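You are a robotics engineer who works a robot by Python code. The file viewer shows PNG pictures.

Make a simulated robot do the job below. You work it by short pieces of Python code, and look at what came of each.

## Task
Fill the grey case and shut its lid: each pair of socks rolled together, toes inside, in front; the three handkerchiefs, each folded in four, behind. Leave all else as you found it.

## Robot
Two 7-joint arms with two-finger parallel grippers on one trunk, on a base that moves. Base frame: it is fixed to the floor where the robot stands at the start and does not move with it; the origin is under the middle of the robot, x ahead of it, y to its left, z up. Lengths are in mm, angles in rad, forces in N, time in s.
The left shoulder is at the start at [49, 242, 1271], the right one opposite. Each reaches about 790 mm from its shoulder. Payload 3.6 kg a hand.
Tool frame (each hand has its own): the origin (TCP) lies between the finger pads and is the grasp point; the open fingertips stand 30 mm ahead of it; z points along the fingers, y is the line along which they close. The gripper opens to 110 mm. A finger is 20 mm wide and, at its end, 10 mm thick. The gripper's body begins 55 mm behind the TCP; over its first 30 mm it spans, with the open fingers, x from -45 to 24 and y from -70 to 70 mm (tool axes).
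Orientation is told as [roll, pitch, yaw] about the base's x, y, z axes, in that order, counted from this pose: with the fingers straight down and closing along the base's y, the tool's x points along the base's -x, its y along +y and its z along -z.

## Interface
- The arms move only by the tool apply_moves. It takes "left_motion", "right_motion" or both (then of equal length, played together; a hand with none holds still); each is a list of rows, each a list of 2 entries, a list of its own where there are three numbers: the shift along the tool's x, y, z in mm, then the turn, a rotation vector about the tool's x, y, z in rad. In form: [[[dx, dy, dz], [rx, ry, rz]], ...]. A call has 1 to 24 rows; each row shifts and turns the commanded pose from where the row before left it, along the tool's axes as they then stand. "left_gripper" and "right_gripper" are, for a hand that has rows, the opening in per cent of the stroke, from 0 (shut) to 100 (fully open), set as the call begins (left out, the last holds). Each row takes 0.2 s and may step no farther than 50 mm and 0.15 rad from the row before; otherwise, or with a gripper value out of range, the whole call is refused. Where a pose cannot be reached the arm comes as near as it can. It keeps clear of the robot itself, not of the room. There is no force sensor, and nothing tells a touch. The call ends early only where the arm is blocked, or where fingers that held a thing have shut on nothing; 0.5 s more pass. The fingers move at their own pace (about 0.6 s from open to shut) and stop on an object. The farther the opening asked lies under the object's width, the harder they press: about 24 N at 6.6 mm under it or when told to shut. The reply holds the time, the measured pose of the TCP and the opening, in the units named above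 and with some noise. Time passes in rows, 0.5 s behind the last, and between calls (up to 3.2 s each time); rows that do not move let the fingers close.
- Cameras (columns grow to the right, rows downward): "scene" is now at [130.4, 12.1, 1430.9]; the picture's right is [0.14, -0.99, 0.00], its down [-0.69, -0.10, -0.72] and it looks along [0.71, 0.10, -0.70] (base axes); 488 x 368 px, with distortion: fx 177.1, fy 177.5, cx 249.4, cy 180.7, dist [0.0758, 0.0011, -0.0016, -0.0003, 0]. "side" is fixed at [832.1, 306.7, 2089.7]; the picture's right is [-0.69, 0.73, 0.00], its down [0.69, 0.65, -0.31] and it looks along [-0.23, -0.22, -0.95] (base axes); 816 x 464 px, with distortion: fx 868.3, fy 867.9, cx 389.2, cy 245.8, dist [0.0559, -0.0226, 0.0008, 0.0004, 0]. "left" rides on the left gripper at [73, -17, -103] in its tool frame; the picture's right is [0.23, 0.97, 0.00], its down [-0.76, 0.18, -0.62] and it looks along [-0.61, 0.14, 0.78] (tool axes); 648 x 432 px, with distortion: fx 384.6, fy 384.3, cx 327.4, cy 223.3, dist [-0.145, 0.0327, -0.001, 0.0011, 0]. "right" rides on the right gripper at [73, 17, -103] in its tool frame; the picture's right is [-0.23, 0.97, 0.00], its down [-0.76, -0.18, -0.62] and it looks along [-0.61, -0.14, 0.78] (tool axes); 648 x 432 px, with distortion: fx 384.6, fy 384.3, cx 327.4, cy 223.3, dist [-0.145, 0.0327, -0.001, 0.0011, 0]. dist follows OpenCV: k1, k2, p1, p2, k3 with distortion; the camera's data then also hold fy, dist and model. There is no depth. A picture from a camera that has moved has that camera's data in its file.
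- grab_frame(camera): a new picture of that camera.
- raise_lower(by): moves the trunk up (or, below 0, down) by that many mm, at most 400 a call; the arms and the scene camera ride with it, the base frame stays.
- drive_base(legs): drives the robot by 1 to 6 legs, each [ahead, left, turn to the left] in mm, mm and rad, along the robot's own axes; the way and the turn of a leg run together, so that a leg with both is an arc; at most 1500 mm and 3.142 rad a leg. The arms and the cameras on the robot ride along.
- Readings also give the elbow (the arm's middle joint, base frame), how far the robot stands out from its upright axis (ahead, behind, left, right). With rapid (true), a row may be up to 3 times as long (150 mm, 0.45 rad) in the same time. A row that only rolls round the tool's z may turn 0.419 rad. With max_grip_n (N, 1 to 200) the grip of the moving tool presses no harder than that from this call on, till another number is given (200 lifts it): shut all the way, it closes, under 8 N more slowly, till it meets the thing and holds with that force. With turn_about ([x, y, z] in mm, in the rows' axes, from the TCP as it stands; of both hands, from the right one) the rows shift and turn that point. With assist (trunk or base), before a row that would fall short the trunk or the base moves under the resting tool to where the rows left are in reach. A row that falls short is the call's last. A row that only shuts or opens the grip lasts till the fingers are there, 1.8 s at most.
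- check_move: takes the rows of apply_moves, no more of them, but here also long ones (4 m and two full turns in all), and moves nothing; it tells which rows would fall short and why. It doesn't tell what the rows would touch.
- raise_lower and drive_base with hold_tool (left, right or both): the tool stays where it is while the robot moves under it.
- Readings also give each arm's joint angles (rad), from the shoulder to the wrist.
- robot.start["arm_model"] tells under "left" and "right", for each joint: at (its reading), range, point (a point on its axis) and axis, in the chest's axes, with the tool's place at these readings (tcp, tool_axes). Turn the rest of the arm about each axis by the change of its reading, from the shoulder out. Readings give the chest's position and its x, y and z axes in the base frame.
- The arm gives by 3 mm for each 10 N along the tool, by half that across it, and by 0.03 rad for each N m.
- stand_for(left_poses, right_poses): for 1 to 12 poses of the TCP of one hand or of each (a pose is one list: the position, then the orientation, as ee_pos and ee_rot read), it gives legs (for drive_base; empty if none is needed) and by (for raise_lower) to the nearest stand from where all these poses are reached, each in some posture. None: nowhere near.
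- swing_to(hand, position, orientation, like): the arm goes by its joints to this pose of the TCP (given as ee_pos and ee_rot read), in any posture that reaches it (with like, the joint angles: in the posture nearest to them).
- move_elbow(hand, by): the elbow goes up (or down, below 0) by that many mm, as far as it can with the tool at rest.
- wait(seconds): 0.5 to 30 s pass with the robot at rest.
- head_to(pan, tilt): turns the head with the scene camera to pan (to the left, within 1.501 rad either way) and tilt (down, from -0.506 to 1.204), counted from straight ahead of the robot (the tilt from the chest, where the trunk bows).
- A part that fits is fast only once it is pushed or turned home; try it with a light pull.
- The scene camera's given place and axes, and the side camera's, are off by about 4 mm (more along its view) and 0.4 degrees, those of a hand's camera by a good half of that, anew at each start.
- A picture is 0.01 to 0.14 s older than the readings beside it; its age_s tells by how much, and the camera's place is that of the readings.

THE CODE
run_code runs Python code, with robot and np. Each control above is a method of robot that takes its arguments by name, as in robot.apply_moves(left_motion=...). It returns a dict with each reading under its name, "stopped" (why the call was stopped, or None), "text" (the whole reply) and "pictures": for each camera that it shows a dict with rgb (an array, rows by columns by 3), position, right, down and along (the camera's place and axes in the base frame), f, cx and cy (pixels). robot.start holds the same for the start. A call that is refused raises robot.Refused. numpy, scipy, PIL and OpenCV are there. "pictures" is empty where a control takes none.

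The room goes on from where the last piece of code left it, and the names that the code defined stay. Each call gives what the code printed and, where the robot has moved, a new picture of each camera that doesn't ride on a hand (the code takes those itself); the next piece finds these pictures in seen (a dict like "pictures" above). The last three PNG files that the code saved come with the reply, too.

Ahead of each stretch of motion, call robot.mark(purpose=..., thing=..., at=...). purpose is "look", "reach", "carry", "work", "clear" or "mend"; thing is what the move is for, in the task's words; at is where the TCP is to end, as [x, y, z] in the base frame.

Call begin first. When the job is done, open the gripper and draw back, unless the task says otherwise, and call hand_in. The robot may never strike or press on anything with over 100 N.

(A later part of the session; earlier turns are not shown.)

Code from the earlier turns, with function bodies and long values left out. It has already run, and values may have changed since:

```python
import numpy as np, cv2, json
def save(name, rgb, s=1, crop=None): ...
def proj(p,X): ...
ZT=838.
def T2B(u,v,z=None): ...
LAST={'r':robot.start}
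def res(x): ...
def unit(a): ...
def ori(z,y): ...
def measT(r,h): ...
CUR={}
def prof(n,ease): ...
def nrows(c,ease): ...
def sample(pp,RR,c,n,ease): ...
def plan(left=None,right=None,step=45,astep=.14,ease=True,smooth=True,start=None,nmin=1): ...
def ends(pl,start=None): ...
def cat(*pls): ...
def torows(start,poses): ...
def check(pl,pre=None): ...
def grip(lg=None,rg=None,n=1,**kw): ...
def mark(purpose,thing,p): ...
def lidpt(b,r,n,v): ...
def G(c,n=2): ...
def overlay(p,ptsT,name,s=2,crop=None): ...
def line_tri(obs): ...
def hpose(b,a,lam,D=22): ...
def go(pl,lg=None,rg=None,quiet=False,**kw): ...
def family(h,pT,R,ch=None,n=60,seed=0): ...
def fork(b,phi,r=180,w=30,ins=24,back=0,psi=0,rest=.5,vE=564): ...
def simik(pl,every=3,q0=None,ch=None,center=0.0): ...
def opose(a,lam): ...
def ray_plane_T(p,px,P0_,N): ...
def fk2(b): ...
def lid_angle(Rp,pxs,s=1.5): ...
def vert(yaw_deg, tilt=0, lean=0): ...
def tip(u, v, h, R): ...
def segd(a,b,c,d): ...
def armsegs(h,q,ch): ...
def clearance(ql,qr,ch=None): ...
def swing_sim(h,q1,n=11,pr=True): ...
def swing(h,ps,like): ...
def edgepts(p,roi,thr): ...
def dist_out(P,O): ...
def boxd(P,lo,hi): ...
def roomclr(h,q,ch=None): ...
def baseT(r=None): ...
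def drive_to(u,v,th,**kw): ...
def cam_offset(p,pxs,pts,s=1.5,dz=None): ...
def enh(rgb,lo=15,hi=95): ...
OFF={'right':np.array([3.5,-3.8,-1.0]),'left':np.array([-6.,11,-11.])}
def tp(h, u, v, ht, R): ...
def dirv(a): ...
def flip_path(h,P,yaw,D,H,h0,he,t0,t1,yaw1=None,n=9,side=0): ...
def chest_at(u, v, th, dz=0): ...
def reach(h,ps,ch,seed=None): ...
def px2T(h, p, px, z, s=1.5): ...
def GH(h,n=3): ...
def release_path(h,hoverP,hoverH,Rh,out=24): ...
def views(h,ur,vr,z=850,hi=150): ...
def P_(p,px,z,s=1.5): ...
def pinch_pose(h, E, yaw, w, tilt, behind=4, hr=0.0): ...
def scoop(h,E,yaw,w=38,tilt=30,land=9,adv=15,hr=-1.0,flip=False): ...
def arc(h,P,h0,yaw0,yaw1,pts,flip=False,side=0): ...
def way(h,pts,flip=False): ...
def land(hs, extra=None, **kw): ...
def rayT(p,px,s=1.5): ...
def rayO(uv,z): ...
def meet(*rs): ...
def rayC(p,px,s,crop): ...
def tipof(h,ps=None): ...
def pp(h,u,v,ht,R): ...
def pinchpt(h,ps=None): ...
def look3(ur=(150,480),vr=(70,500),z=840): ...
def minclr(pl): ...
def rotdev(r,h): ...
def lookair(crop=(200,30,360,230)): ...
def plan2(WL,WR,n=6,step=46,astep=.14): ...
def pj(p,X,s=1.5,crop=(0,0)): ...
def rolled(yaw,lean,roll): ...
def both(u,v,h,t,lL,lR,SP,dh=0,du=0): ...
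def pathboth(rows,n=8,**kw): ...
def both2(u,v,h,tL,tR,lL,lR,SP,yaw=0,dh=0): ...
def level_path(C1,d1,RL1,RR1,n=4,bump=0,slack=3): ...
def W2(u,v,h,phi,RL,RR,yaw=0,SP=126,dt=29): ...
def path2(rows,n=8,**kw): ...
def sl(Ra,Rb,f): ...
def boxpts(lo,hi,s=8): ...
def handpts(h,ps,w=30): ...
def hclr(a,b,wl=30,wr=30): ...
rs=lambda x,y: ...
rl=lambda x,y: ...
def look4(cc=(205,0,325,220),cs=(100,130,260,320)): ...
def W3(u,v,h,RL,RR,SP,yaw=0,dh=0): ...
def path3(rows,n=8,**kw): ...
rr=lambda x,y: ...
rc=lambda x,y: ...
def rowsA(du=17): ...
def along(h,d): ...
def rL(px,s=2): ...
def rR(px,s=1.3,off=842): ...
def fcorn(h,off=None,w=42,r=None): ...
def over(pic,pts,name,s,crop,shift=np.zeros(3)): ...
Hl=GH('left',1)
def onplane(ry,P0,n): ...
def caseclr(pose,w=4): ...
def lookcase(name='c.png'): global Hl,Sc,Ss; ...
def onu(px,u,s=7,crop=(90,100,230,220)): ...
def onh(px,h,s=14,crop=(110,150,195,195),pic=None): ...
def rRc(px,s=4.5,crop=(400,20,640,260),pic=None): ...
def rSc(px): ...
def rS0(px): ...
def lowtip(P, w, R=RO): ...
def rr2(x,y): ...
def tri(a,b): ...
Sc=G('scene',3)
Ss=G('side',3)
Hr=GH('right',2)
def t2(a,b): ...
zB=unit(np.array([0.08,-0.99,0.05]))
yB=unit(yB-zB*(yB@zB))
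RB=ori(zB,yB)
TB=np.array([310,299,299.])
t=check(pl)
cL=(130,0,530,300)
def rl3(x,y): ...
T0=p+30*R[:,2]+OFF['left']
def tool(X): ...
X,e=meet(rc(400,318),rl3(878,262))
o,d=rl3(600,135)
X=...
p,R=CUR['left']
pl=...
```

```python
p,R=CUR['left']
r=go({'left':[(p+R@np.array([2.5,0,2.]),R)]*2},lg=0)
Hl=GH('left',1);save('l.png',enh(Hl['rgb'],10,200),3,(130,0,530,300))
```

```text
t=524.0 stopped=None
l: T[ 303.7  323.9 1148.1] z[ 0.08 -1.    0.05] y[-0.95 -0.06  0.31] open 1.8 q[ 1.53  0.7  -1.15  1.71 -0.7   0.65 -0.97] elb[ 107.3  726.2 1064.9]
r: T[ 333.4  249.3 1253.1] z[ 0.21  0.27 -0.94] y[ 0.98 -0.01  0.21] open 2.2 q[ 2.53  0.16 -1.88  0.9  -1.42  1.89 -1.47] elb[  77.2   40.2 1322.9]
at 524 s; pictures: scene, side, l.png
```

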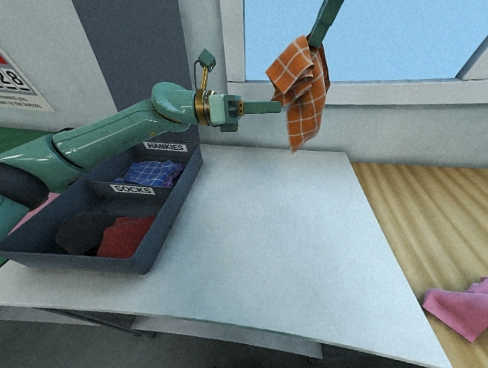

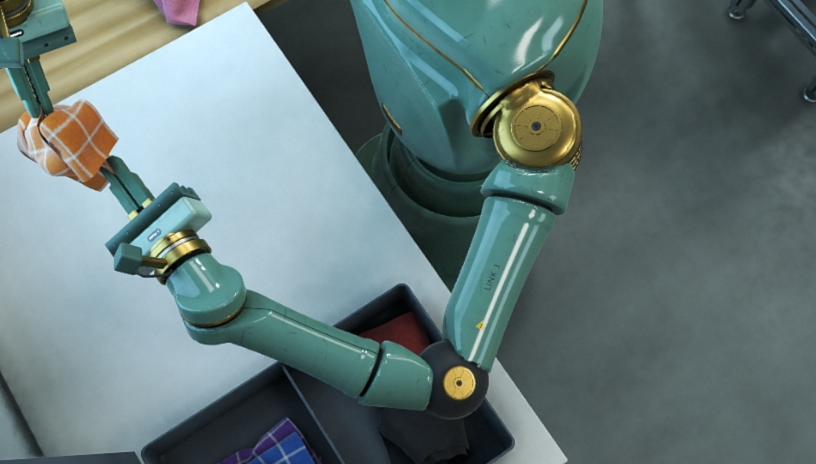

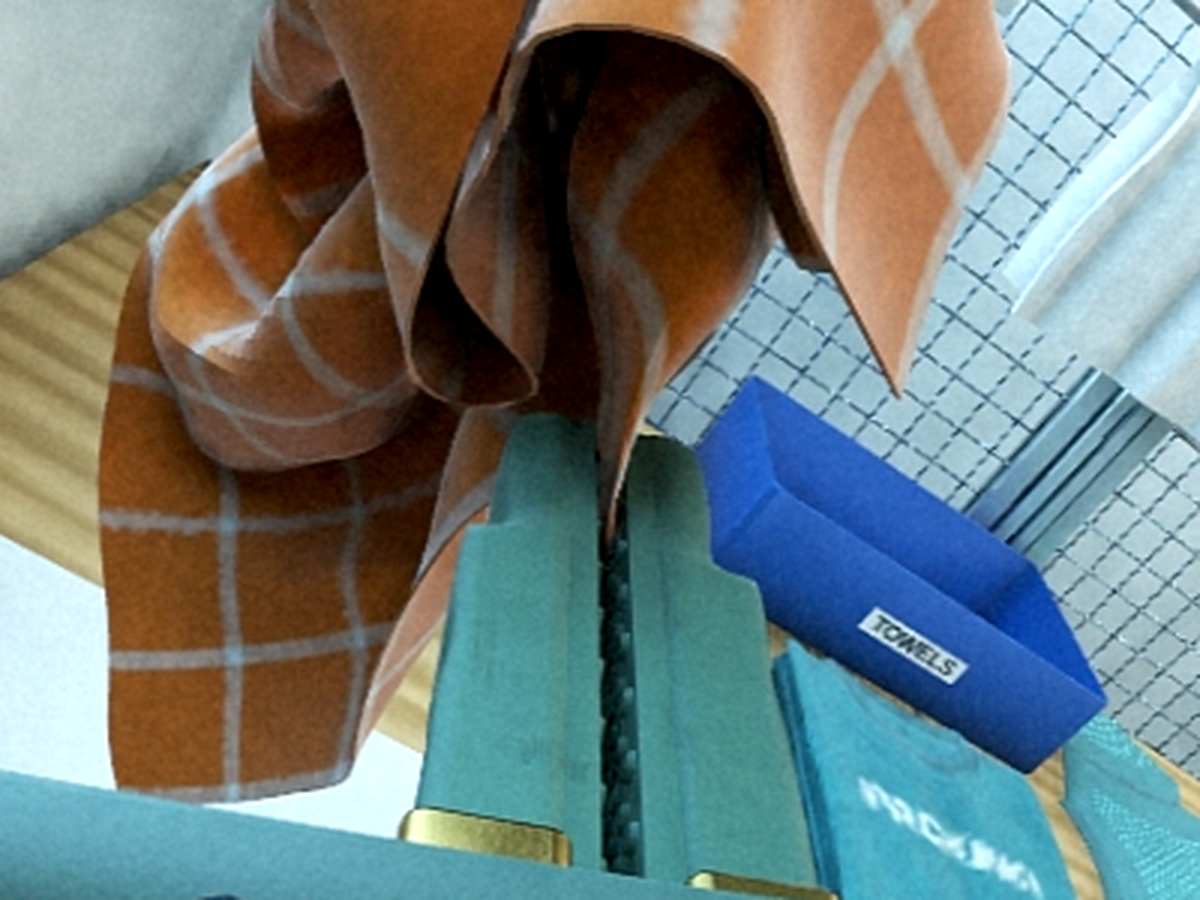

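```python
mark('carry','orange handkerchief: hang it from one corner',[345,385,ZT+395])
print(tipof('left'),tipof('right'))
pl=plan(left=[tp('left',308,322,335,vert(182,0,72)),tp('left',315,334,362,vert(182,0,56))],right=[tp('right',340,244,340,vert(0,10,24))],step=30)
t=check(pl);print([(round(np.linalg.norm(tipof('left',a)-tipof('right',b))),hclr(a,b,4,4)[0]) for a,b in zip(pl['left'],pl['right'])])
st={h:pl[h][-1] for h in pl}
pl2=plan(left=[tp('left',335,362,388,vert(181,6,40)),tp('left',345,385,398,vert(180,-6,28))],right=[tp('right',338,195,335,vert(0,6,36)),tp('right',340,170,250,vert(0,2,58)),tp('right',345,195,165,vert(0,0,78))],step=42,start=st)
check({h:pl[h]+pl2[h] for h in pl});simik({h:pl[h]+pl2[h] for h in pl},3)
```

```text
[304.77309973 298.19670353 301.64020374] [345. 255. 385.]
check: every row is in reach
[(98, np.float64(80.2)), (91, np.float64(71.9)), (86, np.float64(65.8)), (84, np.float64(63.7)), (86, np.float64(66.8)), (91, np.float64(75.0)), (96, np.float64(80.8))]
check: every row is in reach
l 0 [ 304.  328. 1154.] [ 1.59  0.71 -1.18  1.7  -0.74  0.7  -0.97] err 0.0 0.0 elb [ 108.  729. 1079.]
l 3 [ 307.  345. 1189.] [ 1.87  0.7  -1.3   1.57 -0.94  1.01 -1.06] err 0.0 0.0 elb [ 112.  725. 1149.]
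l 6 [ 315.  354. 1227.] [ 2.15  0.58 -1.45  1.34 -1.11  1.38 -1.09] err 0.0 0.0 elb [ 113.  692. 1222.]
l 9 [ 334.  371. 1253.] [ 2.3   0.39 -1.6   0.95 -1.21  1.82 -1.34] err 0.0 0.0 elb [ 116.  637. 1265.]
l 12 [ 342.  388. 1269.] [ 2.41  0.27 -1.74  0.76 -1.35  2.03 -1.56] err 0.0 0.0 elb [ 106.  603. 1295.]
l 14 [ 343.  395. 1273.] [ 2.45  0.28 -1.77  0.8  -1.41  2.01 -1.59] err 0.0 0.0 elb [  99.  603. 1305.]
r 0 [ 335.  250. 1248.] [ 2.52  0.17 -1.88  0.91 -1.42  1.88 -1.47] err 0.0 0.0 elb [  80.   38. 1320.]
r 3 [ 333.  242. 1225.] [ 2.47  0.27 -1.83  1.06 -1.38  1.77 -1.38] err 0.0 0.0 elb [  85.    5. 1306.]
r 6 [ 332.  236. 1206.] [ 2.42  0.35 -1.79  1.16 -1.36  1.68 -1.33] err 0.0 0.0 elb [  89.  -19. 1292.]
r 9 [ 333.  165. 1177.] [ 2.23  0.65 -1.67  1.27 -1.17  1.58 -1.44] err 0.0 0.0 elb [  80. -103. 1231.]
r 12 [ 338.  152. 1066.] [ 1.8   0.81 -1.52  1.37 -0.87  1.31 -1.65] err 0.0 0.0 elb [  74. -144. 1123.]
r 14 [ 342.  169. 1010.] [ 1.56  0.77 -1.43  1.32 -0.7   1.24 -1.85] err 0.0 0.0 elb [  78. -134. 1069.]
at 524 s; pictures: scene, side
```

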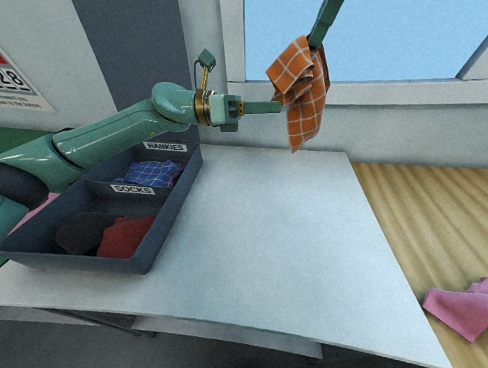

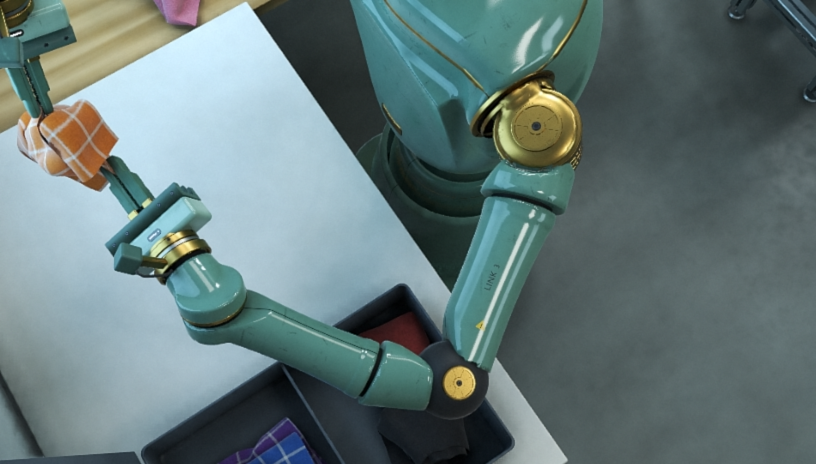

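```python
r=go(pl,quiet=True)
grip(rg=50,quiet=True)
pl2=plan(left=[tp('left',333,360,388,vert(181,-4,42)),tp('left',345,385,398,vert(180,-8,28))],right=[tp('right',338,195,335,vert(0,6,36)),tp('right',340,172,250,vert(0,2,58)),tp('right',345,205,165,vert(0,0,78))],step=42)
t=check(pl2)
if 'every row' in t:
    r=go(pl2)
    look4(cc=(190,0,320,220),cs=(60,130,260,330))
```

```text
dev right [-1.8 -1.9  1.2] 0.006
  dev right [-2.1 -1.8  0.4] 0.006
check: every row is in reach
t=530.4 stopped=None
l: T[ 342.1  394.6 1272.3] z[ 0.13 -0.47 -0.87] y[-0.99 -0.01 -0.14] open 1.8 q[ 2.46  0.31 -1.75  0.87 -1.41  1.94 -1.53] elb[  95.7  614.2 1304.9]
r: T[ 339.1  178.9 1010.7] z[ 0.    0.98 -0.2 ] y[ 1. -0.  0.] open 50.3 q[ 1.56  0.76 -1.42  1.34 -0.7   1.21 -1.83] elb[  78.5 -132.4 1066.9]
  dev right [-2.4 -0.6  0.5] 0.007
at 532 s; pictures: scene, side, r.png, c.png, l.png
```

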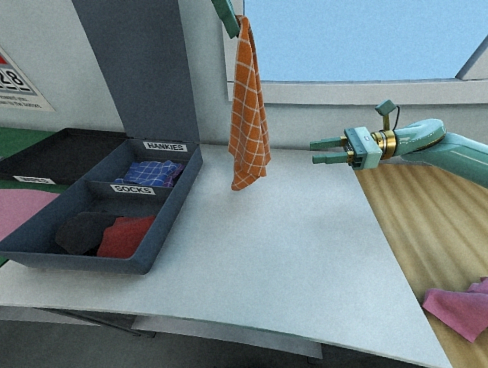

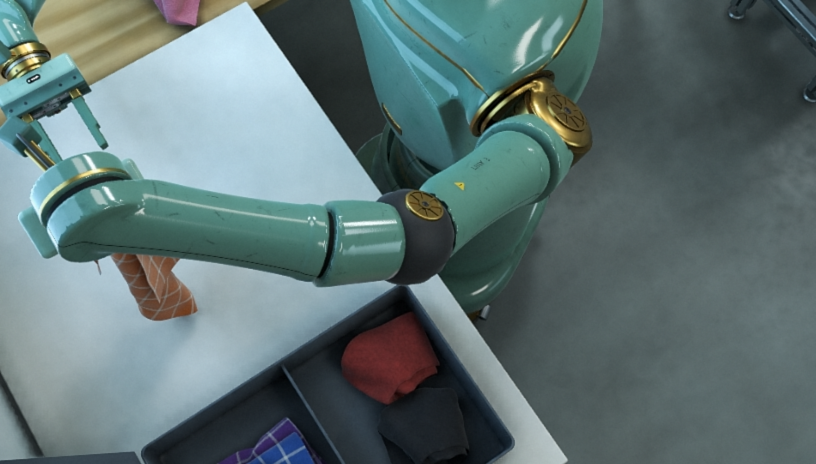

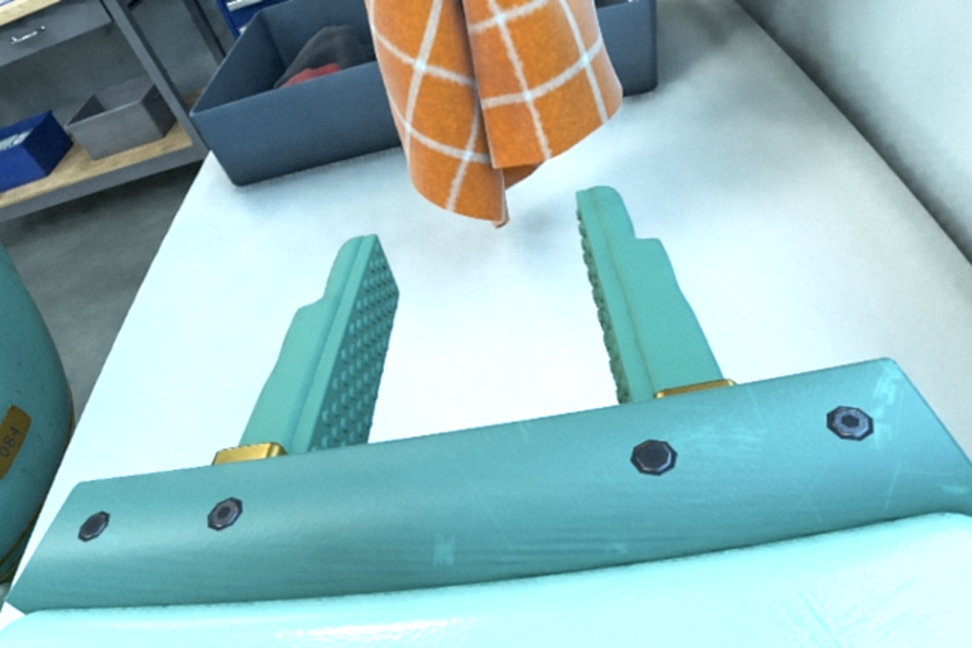

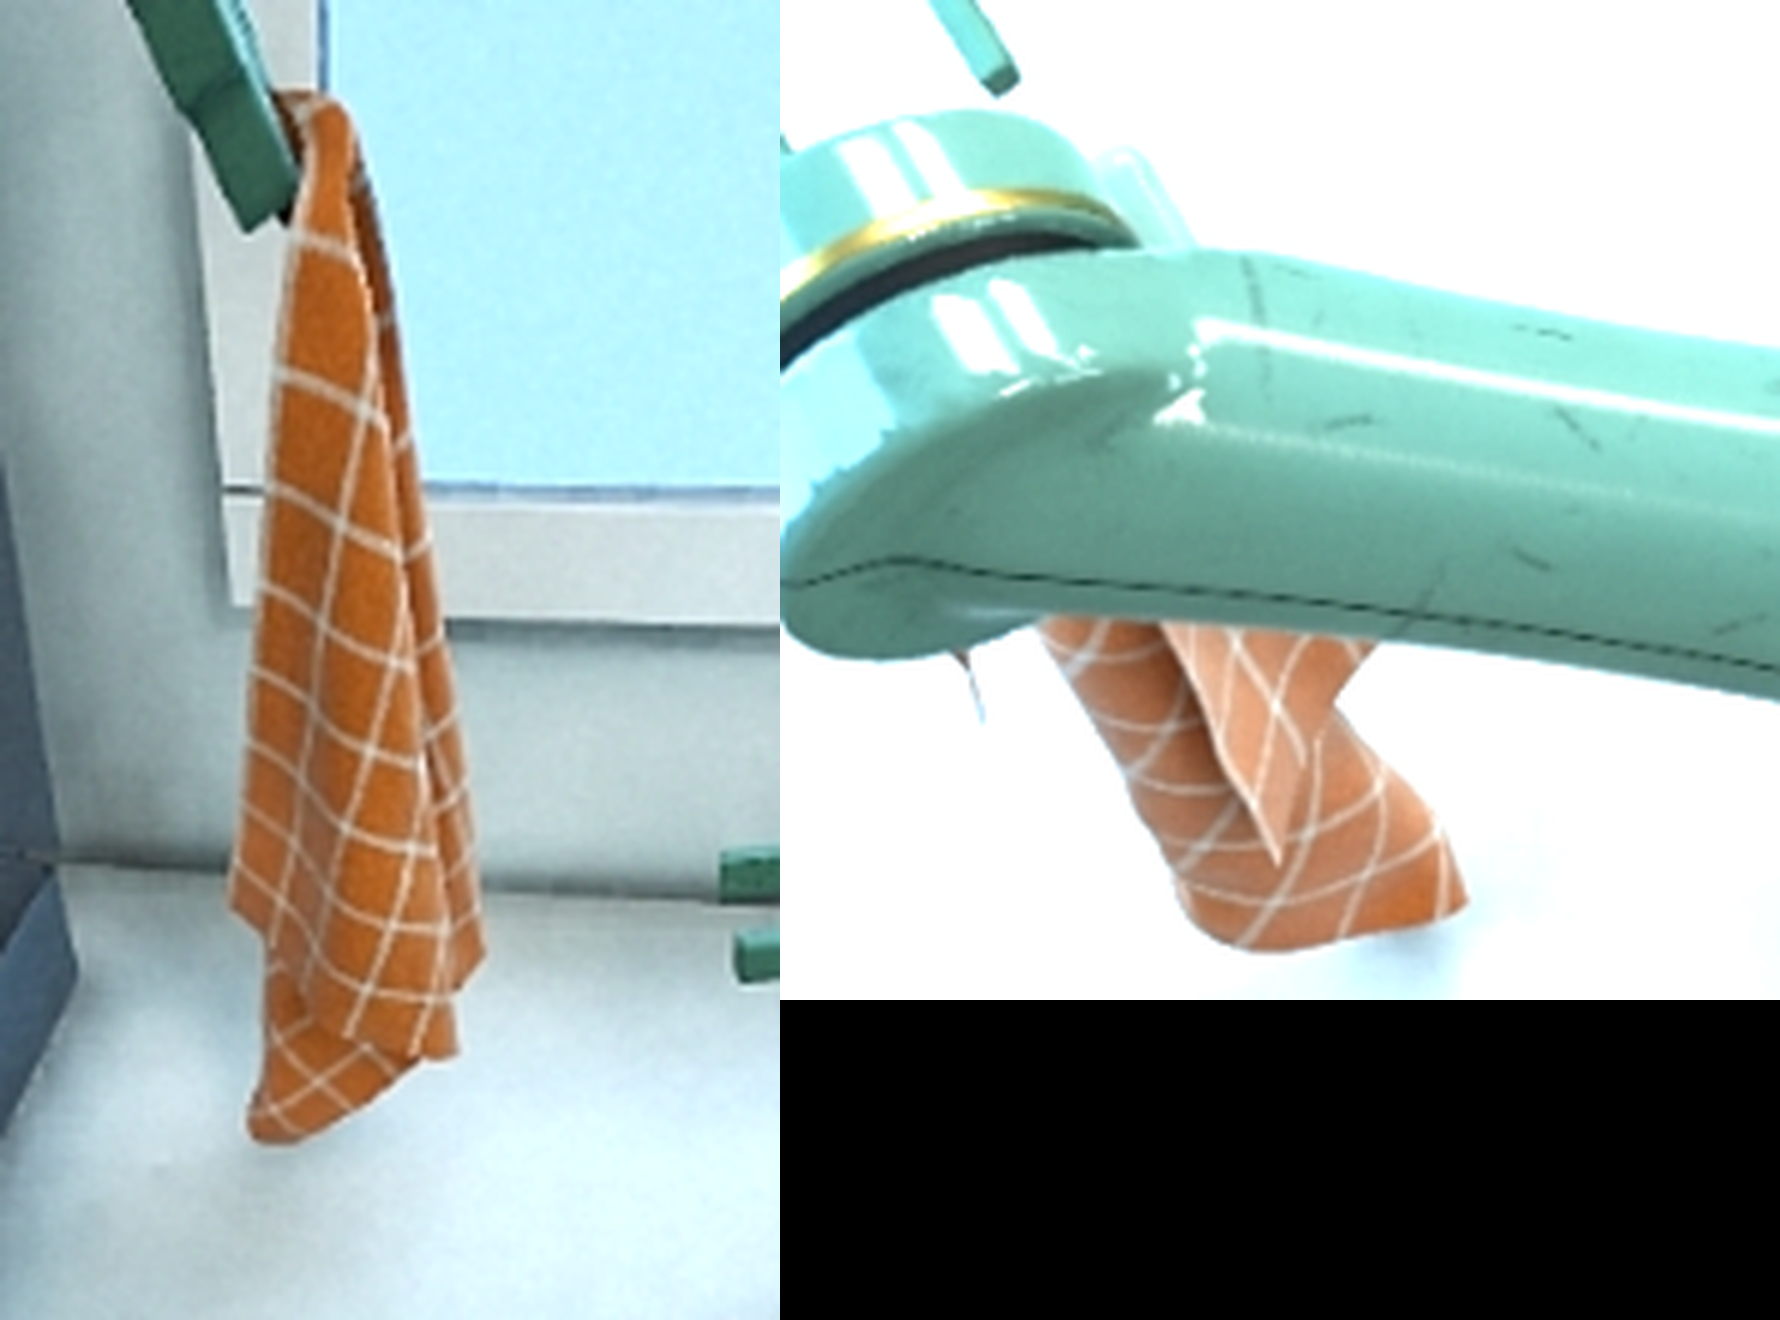

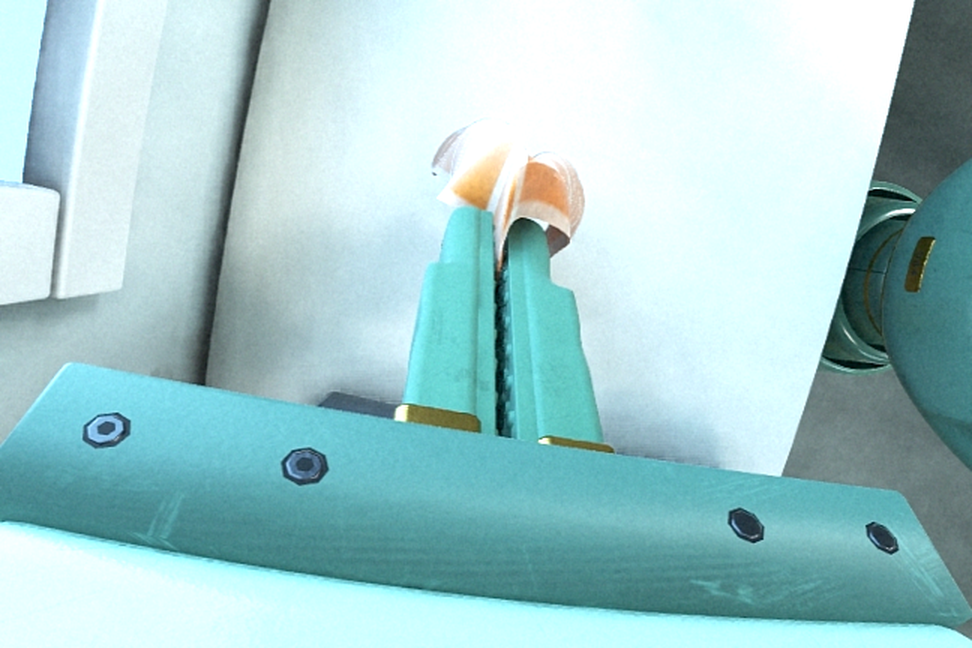

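```python
print('C',meet(rc(232,908),rs(1278,862)))
print('C up1',meet(rc(237,855),rs(1232,778)),'bottom1',meet(rc(272,935),rs(1303,765)))
print('bottom',meet(rc(290,1142),rs(1467,903)))
print(tipof('left'))
```

```text
C (array([353.1, 429.8, 148.9]), [0.2, 0.2])
C up1 (array([347.7, 420.1, 184. ]), [3.6, 3.6]) bottom1 (array([335.7, 408.3, 147.1]), [0.9, 0.9])
bottom (array([328.7, 411.7,   6.8]), [7.6, 7.6])
[345. 385. 398.]
at 532 s; pictures: none, as the robot has not moved
```

```python
def zyaw(z,yaw):
    z=unit(np.array(z,float));y=np.r_[dirv(yaw),0];y[2]=-(y[:2]@z[:2])/z[2];return ori(z,unit(y))
zs=[(0.18,-0.40,-0.9),(0.22,-0.34,-0.91),(0.24,-0.3,-0.92),(0.25,-0.28,-0.93)]
WL=[tp('left',345+2*i,385-2*i,408+5*i,zyaw(z,yw)) for i,(z,yw) in enumerate(zip(zs,(224,268,312,355)))]
pl=plan(left=WL,right=[tp('right',300,235,178,vert(-25,0,79)),tp('right',272,268,182,vert(-44,0,80))],step=45,astep=.145)
t=check(pl);simik(pl,4);print(len(pl['left']))
```

```text
check: every row is in reach
l 0 [ 342.  394. 1274.] [ 2.46  0.31 -1.75  0.86 -1.41  1.95 -1.45] err 0.0 0.0 elb [  96.  612. 1306.]
l 4 [ 341.  393. 1282.] [ 2.5   0.28 -1.79  0.86 -1.42  1.94 -0.87] err 0.0 0.0 elb [  89.  606. 1316.]
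l 8 [ 341.  391. 1287.] [ 2.53  0.26 -1.83  0.86 -1.43  1.94 -0.29] err 0.0 0.0 elb [  85.  598. 1324.]
l 12 [ 342.  388. 1290.] [ 2.56  0.22 -1.87  0.83 -1.44  1.95  0.27] err 0.0 0.0 elb [  81.  587. 1329.]
l 16 [ 343.  385. 1295.] [ 2.58  0.18 -1.91  0.78 -1.44  1.98  0.81] err 0.0 0.0 elb [  79.  575. 1333.]
l 20 [ 344.  383. 1299.] [ 2.58  0.15 -1.94  0.73 -1.44  2.    1.35] err 0.0 0.0 elb [  78.  565. 1335.]
l 21 [ 345.  383. 1299.] [ 2.59  0.14 -1.95  0.72 -1.44  2.01  1.42] err 0.0 0.0 elb [  78.  563. 1335.]
r 0 [ 338.  181. 1011.] [ 1.55  0.78 -1.42  1.37 -0.7   1.16 -1.8 ] err 0.0 0.0 elb [  76. -135. 1067.]
r 4 [ 318.  190. 1016.] [ 1.53  0.89 -1.41  1.64 -0.65  0.82 -1.59] err 0.0 0.0 elb [  51. -161. 1068.]
r 8 [ 299.  201. 1020.] [ 1.56  0.97 -1.47  1.86 -0.66  0.48 -1.36] err 0.0 0.0 elb [  34. -177. 1076.]
r 12 [ 281.  214. 1023.] [ 1.73  1.   -1.71  2.05 -0.69  0.1  -1.06] err 0.0 0.0 elb [  29. -183. 1104.]
r 16 [ 265.  230. 1025.] [ 2.03  0.93 -2.08  2.21 -0.46 -0.35 -0.93] err 0.0 0.0 elb [  42. -171. 1156.]
r 20 [ 250.  248. 1026.] [ 2.1   0.82 -2.16  2.34 -0.15 -0.75 -0.93] err 0.0 0.0 elb [  63. -147. 1175.]
r 21 [ 248.  251. 1026.] [ 2.1   0.8  -2.16  2.35 -0.11 -0.8  -0.93] err 0.0 0.0 elb [  66. -144. 1176.]
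22
at 532 s; pictures: scene, side
```

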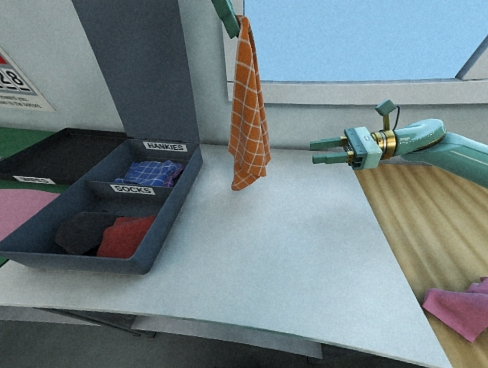

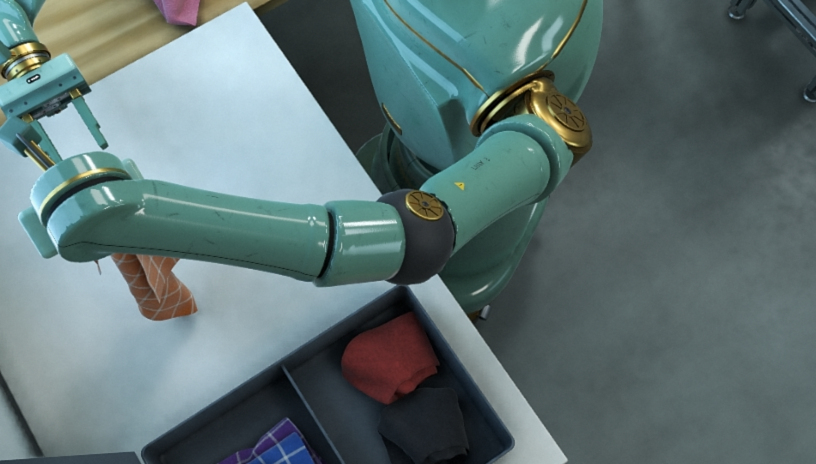

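```python
WL=[tp('left',345+i,385-1*i,408+5*i,zyaw(z,yw)) for i,(z,yw) in enumerate(zip(zs,(229,278,327,376)))]
pl=plan(left=WL,right=[tp('right',328,238,184,vert(-14,0,80))],step=45,astep=.147)
t=check(pl);simik(pl,8);print(len(pl['left']))
if 'every row' in t:
    r=go(pl)
    look4(cc=(190,0,320,220),cs=(40,110,240,330))
```

```text
check: every row is in reach
l 0 [ 342.  394. 1274.] [ 2.46  0.31 -1.75  0.86 -1.41  1.95 -1.45] err 0.0 0.0 elb [  96.  612. 1306.]
l 8 [ 340.  391. 1286.] [ 2.53  0.26 -1.83  0.86 -1.43  1.94 -0.26] err 0.0 0.0 elb [  85.  600. 1323.]
l 16 [ 341.  388. 1293.] [ 2.58  0.2  -1.91  0.82 -1.43  1.96  0.89] err 0.0 0.0 elb [  78.  582. 1334.]
l 23 [ 342.  386. 1299.] [ 2.6   0.16 -1.96  0.76 -1.42  1.99  1.81] err 0.0 0.0 elb [  75.  570. 1338.]
r 0 [ 341.  180. 1011.] [ 1.56  0.76 -1.42  1.34 -0.7   1.2  -1.82] err 0.0 0.0 elb [  79. -131. 1067.]
r 8 [ 333.  192. 1017.] [ 1.54  0.81 -1.41  1.49 -0.67  0.99 -1.69] err 0.0 0.0 elb [  68. -143. 1066.]
r 16 [ 324.  204. 1023.] [ 1.54  0.85 -1.41  1.62 -0.64  0.78 -1.57] err 0.0 0.0 elb [  59. -153. 1067.]
r 23 [ 317.  213. 1028.] [ 1.55  0.88 -1.43  1.73 -0.63  0.62 -1.46] err 0.0 0.0 elb [  54. -158. 1070.]
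24
t=537.0 stopped=None
l: T[ 342.6  384.9 1298.1] z[ 0.25 -0.28 -0.93] y[0.95 0.27 0.17] open 1.8 q[ 2.6   0.16 -1.97  0.76 -1.4   1.98  1.81] elb[  75.3  567.9 1337.8]
r: T[ 315.9  212.  1028.2] z[ 0.23  0.96 -0.17] y[ 0.97 -0.24  0.  ] open 50.3 q[ 1.56  0.89 -1.44  1.73 -0.61  0.61 -1.48] elb[  52.1 -159.7 1073. ]
at 539 s; pictures: scene, side, r.png, c.png, l.png
```

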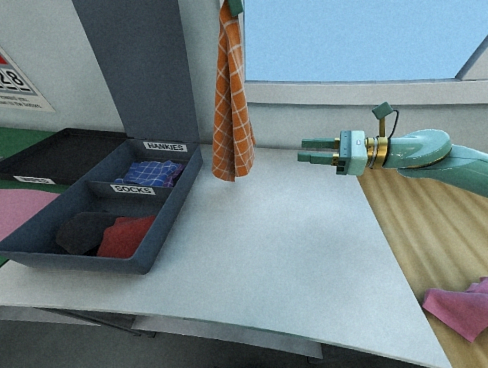

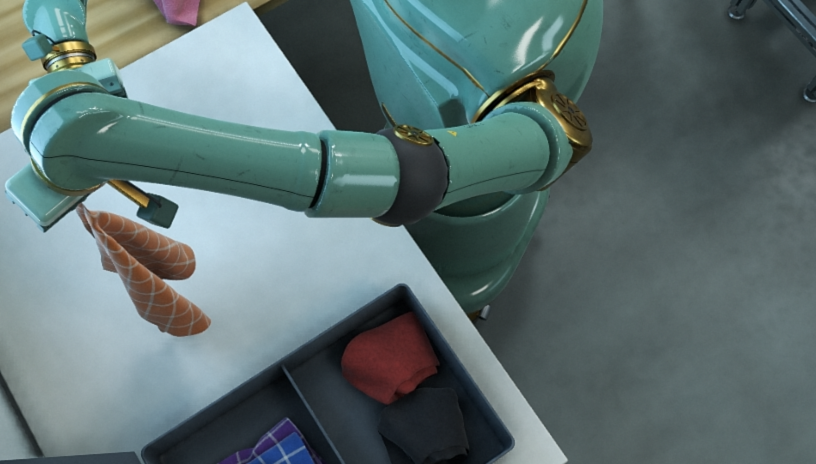

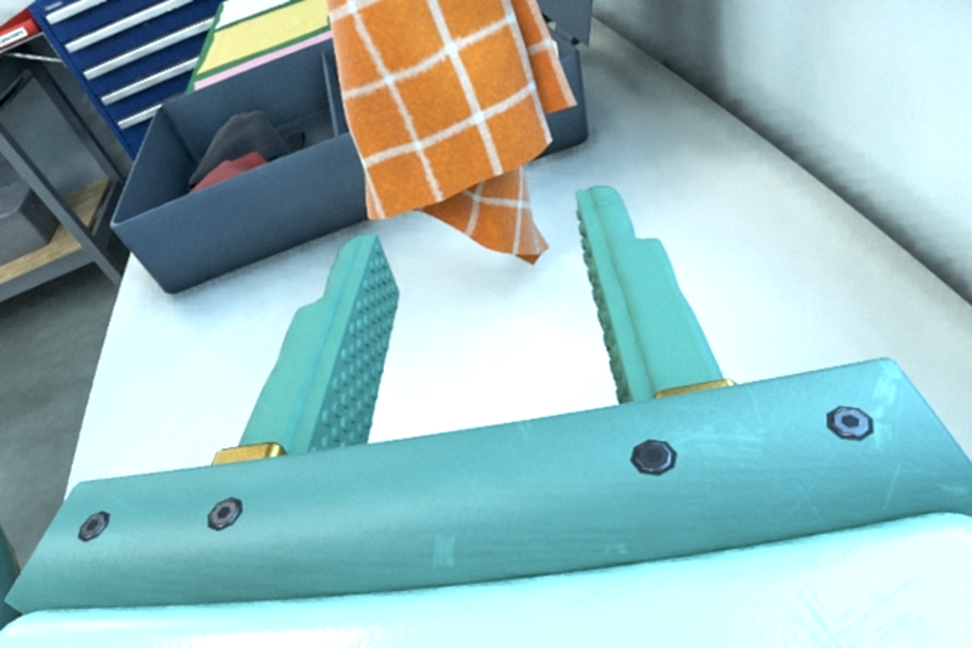

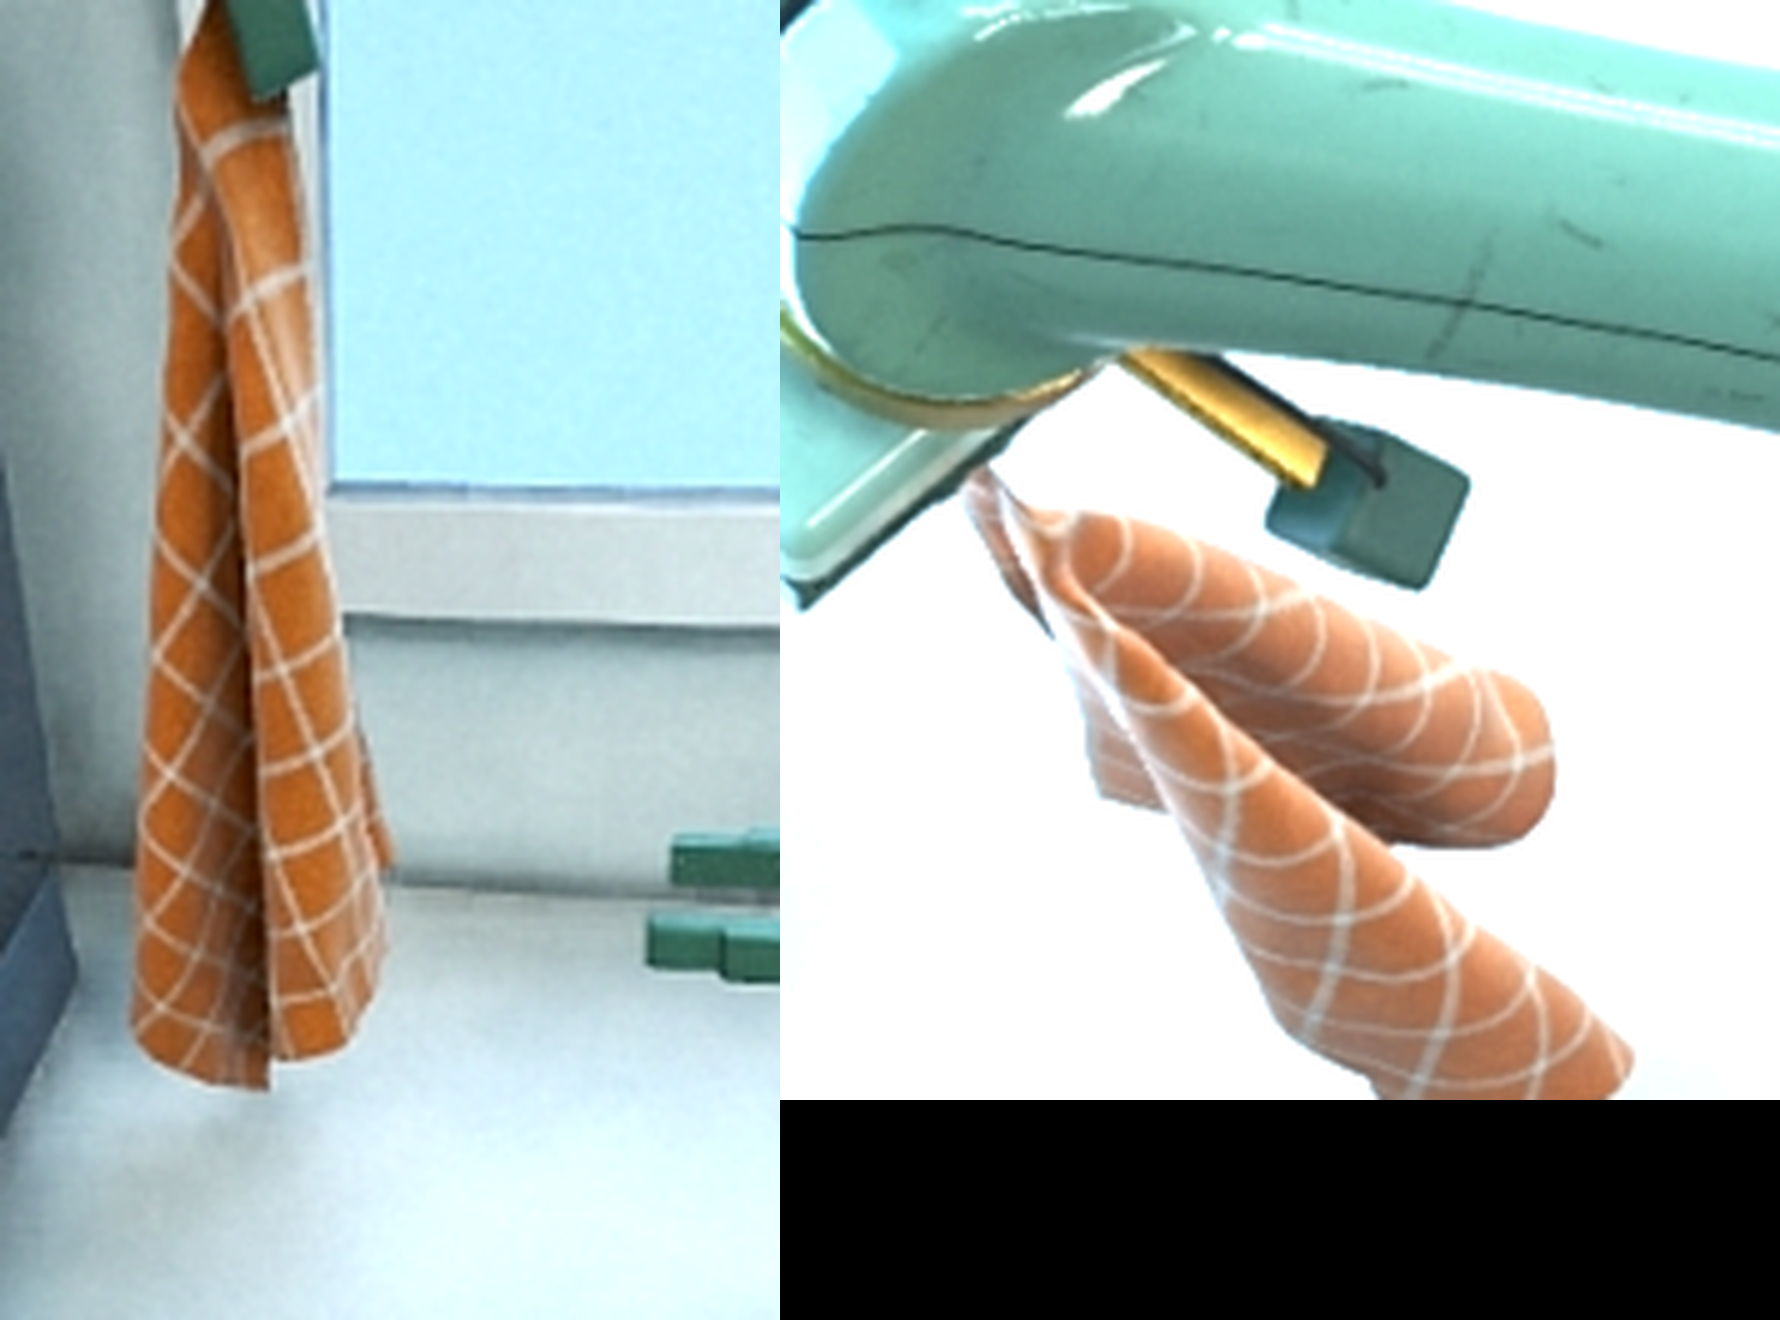

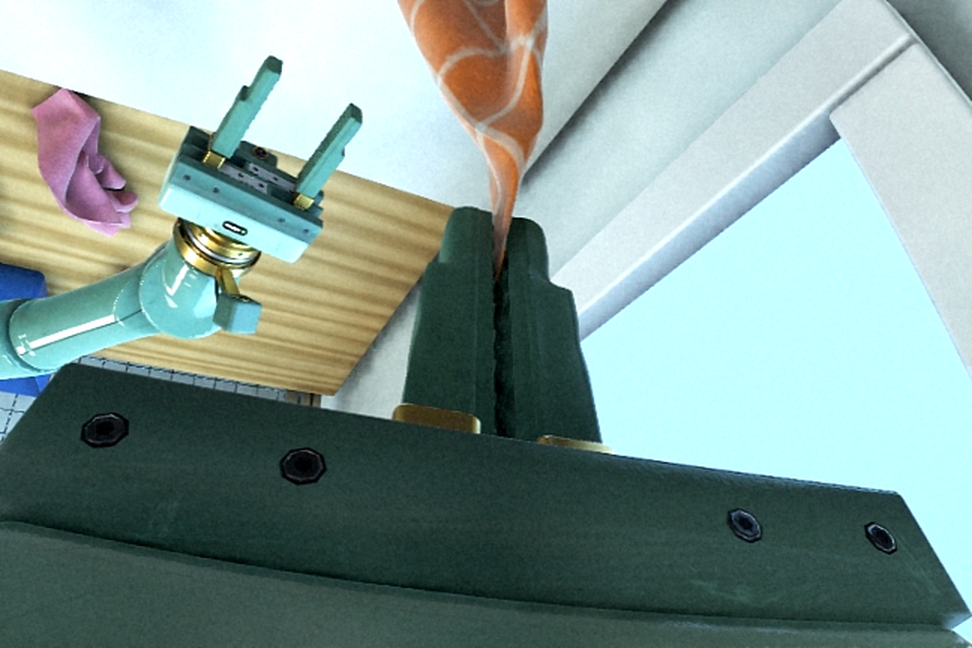

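```python
for n,a in [('c1',(551,142)),('c2',(576,106))]:
    print(n,'side',meet(rr2(*a),rs(1098,795)),'scene',meet(rr2(*a),rc(395,865)),meet(rr2(*a),rc(386,935)),meet(rr2(*a),rc(380,985)))
print(meet(rs(1098,795),rc(395,865)))
save('r.png',enh(Hr['rgb'],10,200),5,(200,0,420,190))
save('c.png',enh(Sc['rgb'],10,200),14,(205,120,270,190))
save('s.png',enh(Ss['rgb'],20,230),8,(75,200,220,340))
```

```text
c1 side (array([387.4, 346.9, 140. ]), [6.6, 6.6]) scene (array([385.9, 351.7, 146.4]), [9.8, 9.8]) (array([381.5, 359.9, 125.7]), [6.1, 6.1]) (array([376.6, 364.8, 111.8]), [18.0, 18.0])
c2 side (array([394.3, 349.7, 151.1]), [1.7, 1.7]) scene (array([398.3, 355.6, 148.7]), [0.7, 0.7]) (array([392.6, 362.3, 129.7]), [16.0, 16.0]) (array([386.4, 366. , 117.3]), [28.4, 28.4])
(array([391.5, 353.7, 154.9]), [1.8, 1.8])
at 539 s; pictures: r.png, c.png, s.png
```

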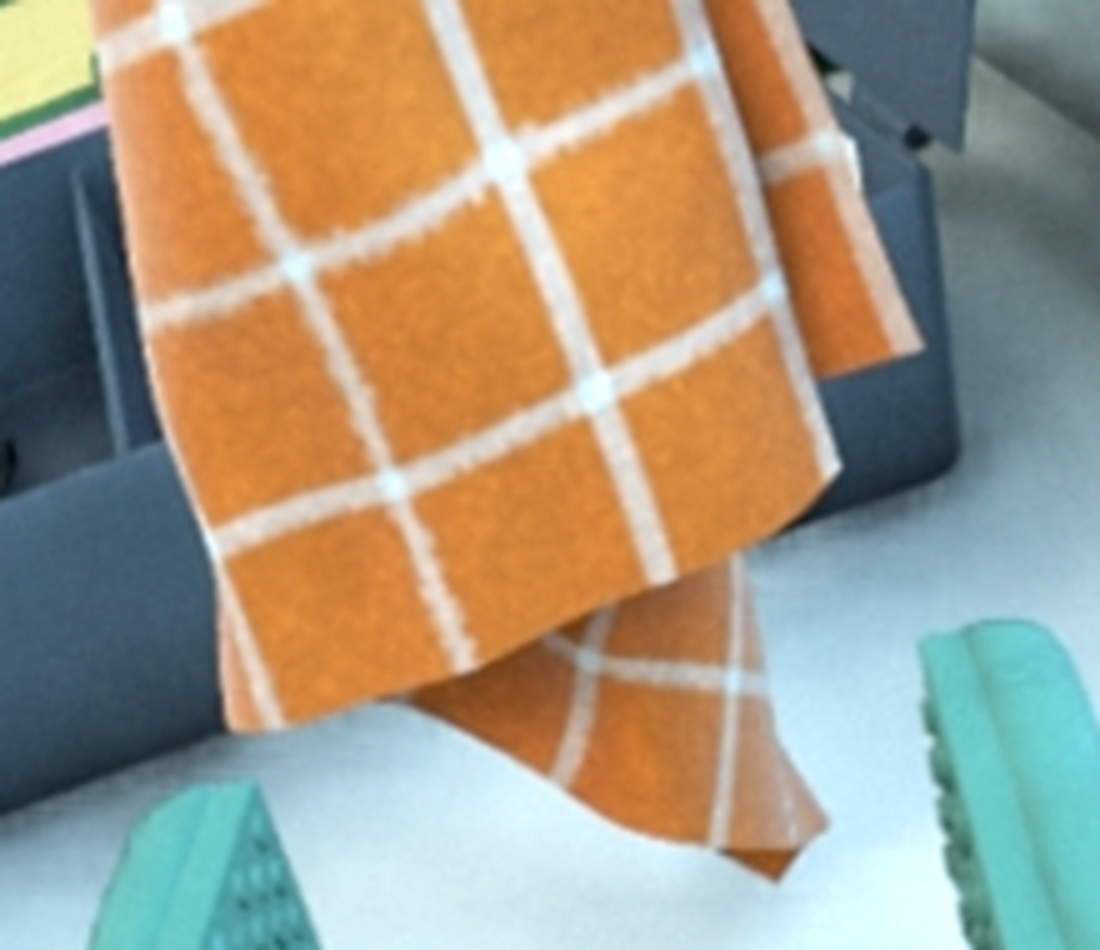

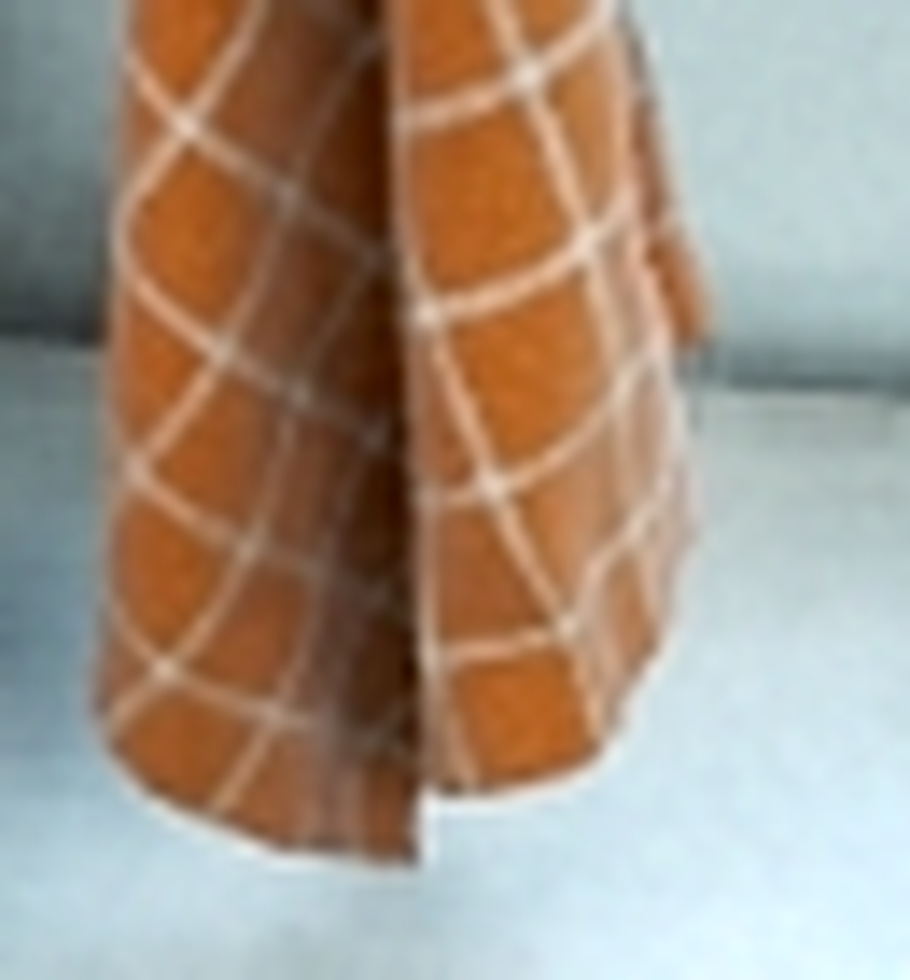

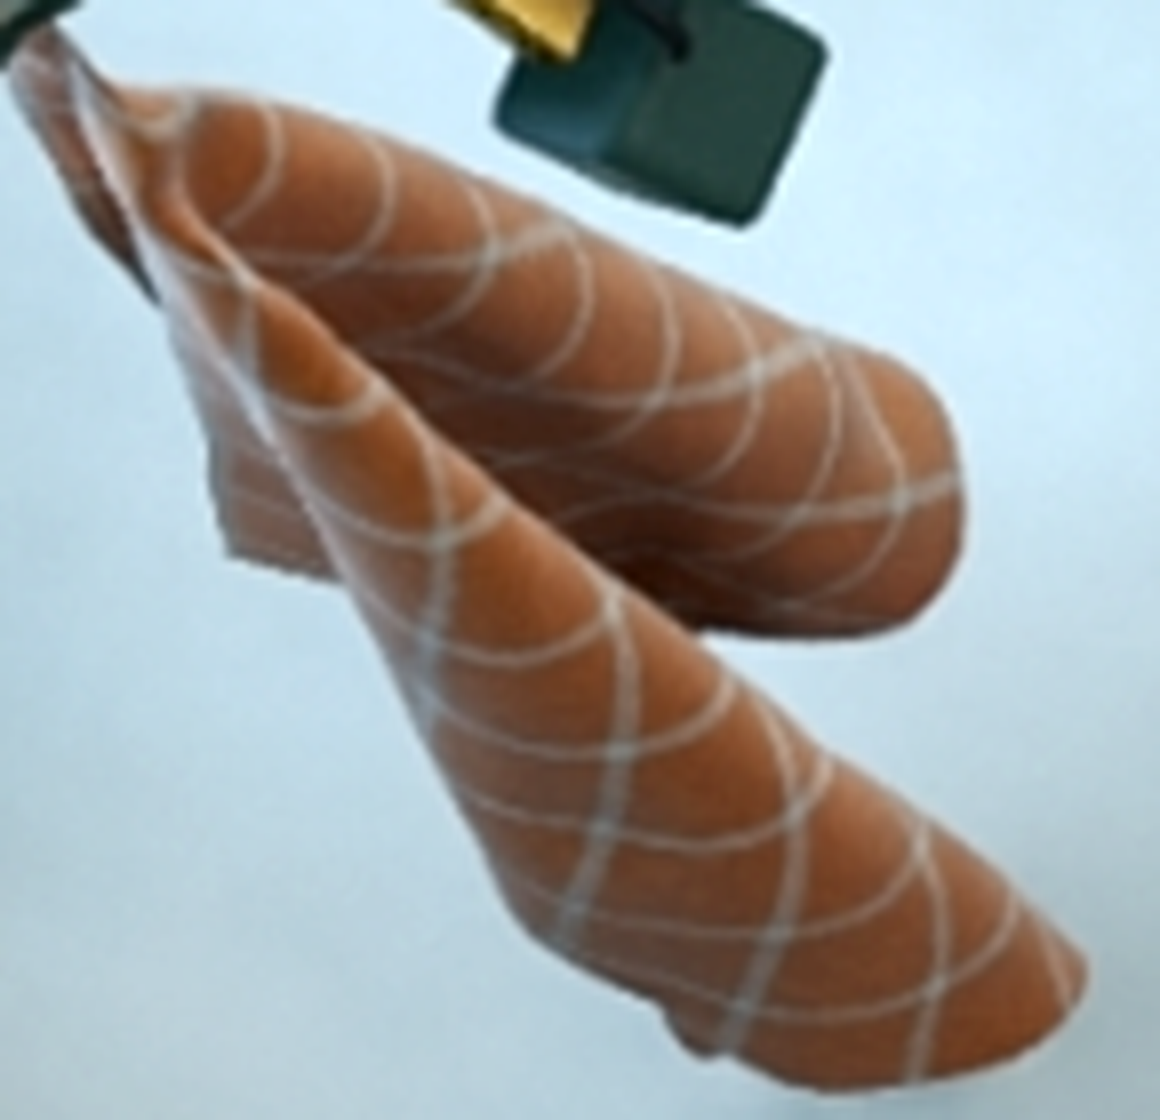

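```python
pl=plan(left=[tp('left',348,382,423,zyaw(zs[-1],318))],right=[tp('right',336,272,172,vert(-6,0,84))],step=45,astep=.13)
t=check(pl)
if 'every row' in t:
    r=go(pl)
    look4(cc=(200,100,320,200),cs=(40,150,240,350));save('r.png',enh(Hr['rgb'],10,200),3,(150,0,500,290))
```

```text
check: every row is in reach
t=542.0 stopped=None
l: T[ 342.2  385.3 1298.6] z[ 0.25 -0.28 -0.93] y[ 0.69 -0.62  0.37] open 1.8 q[ 2.59  0.16 -1.93  0.76 -1.44  1.99  0.83] elb[  76.5  570.4 1336.9]
r: T[ 327.6  245.1 1014.9] z[ 0.11  0.99 -0.1 ] y[ 0.99 -0.11 -0.  ] open 50.3 q[ 1.47  0.73 -1.36  1.54 -0.59  0.81 -1.68] elb[  80.1 -122.8 1045.8]
  dev right [-1.8 -1.1  0.8] 0.004
at 545 s; pictures: scene, side, c.png, l.png, r.png
```

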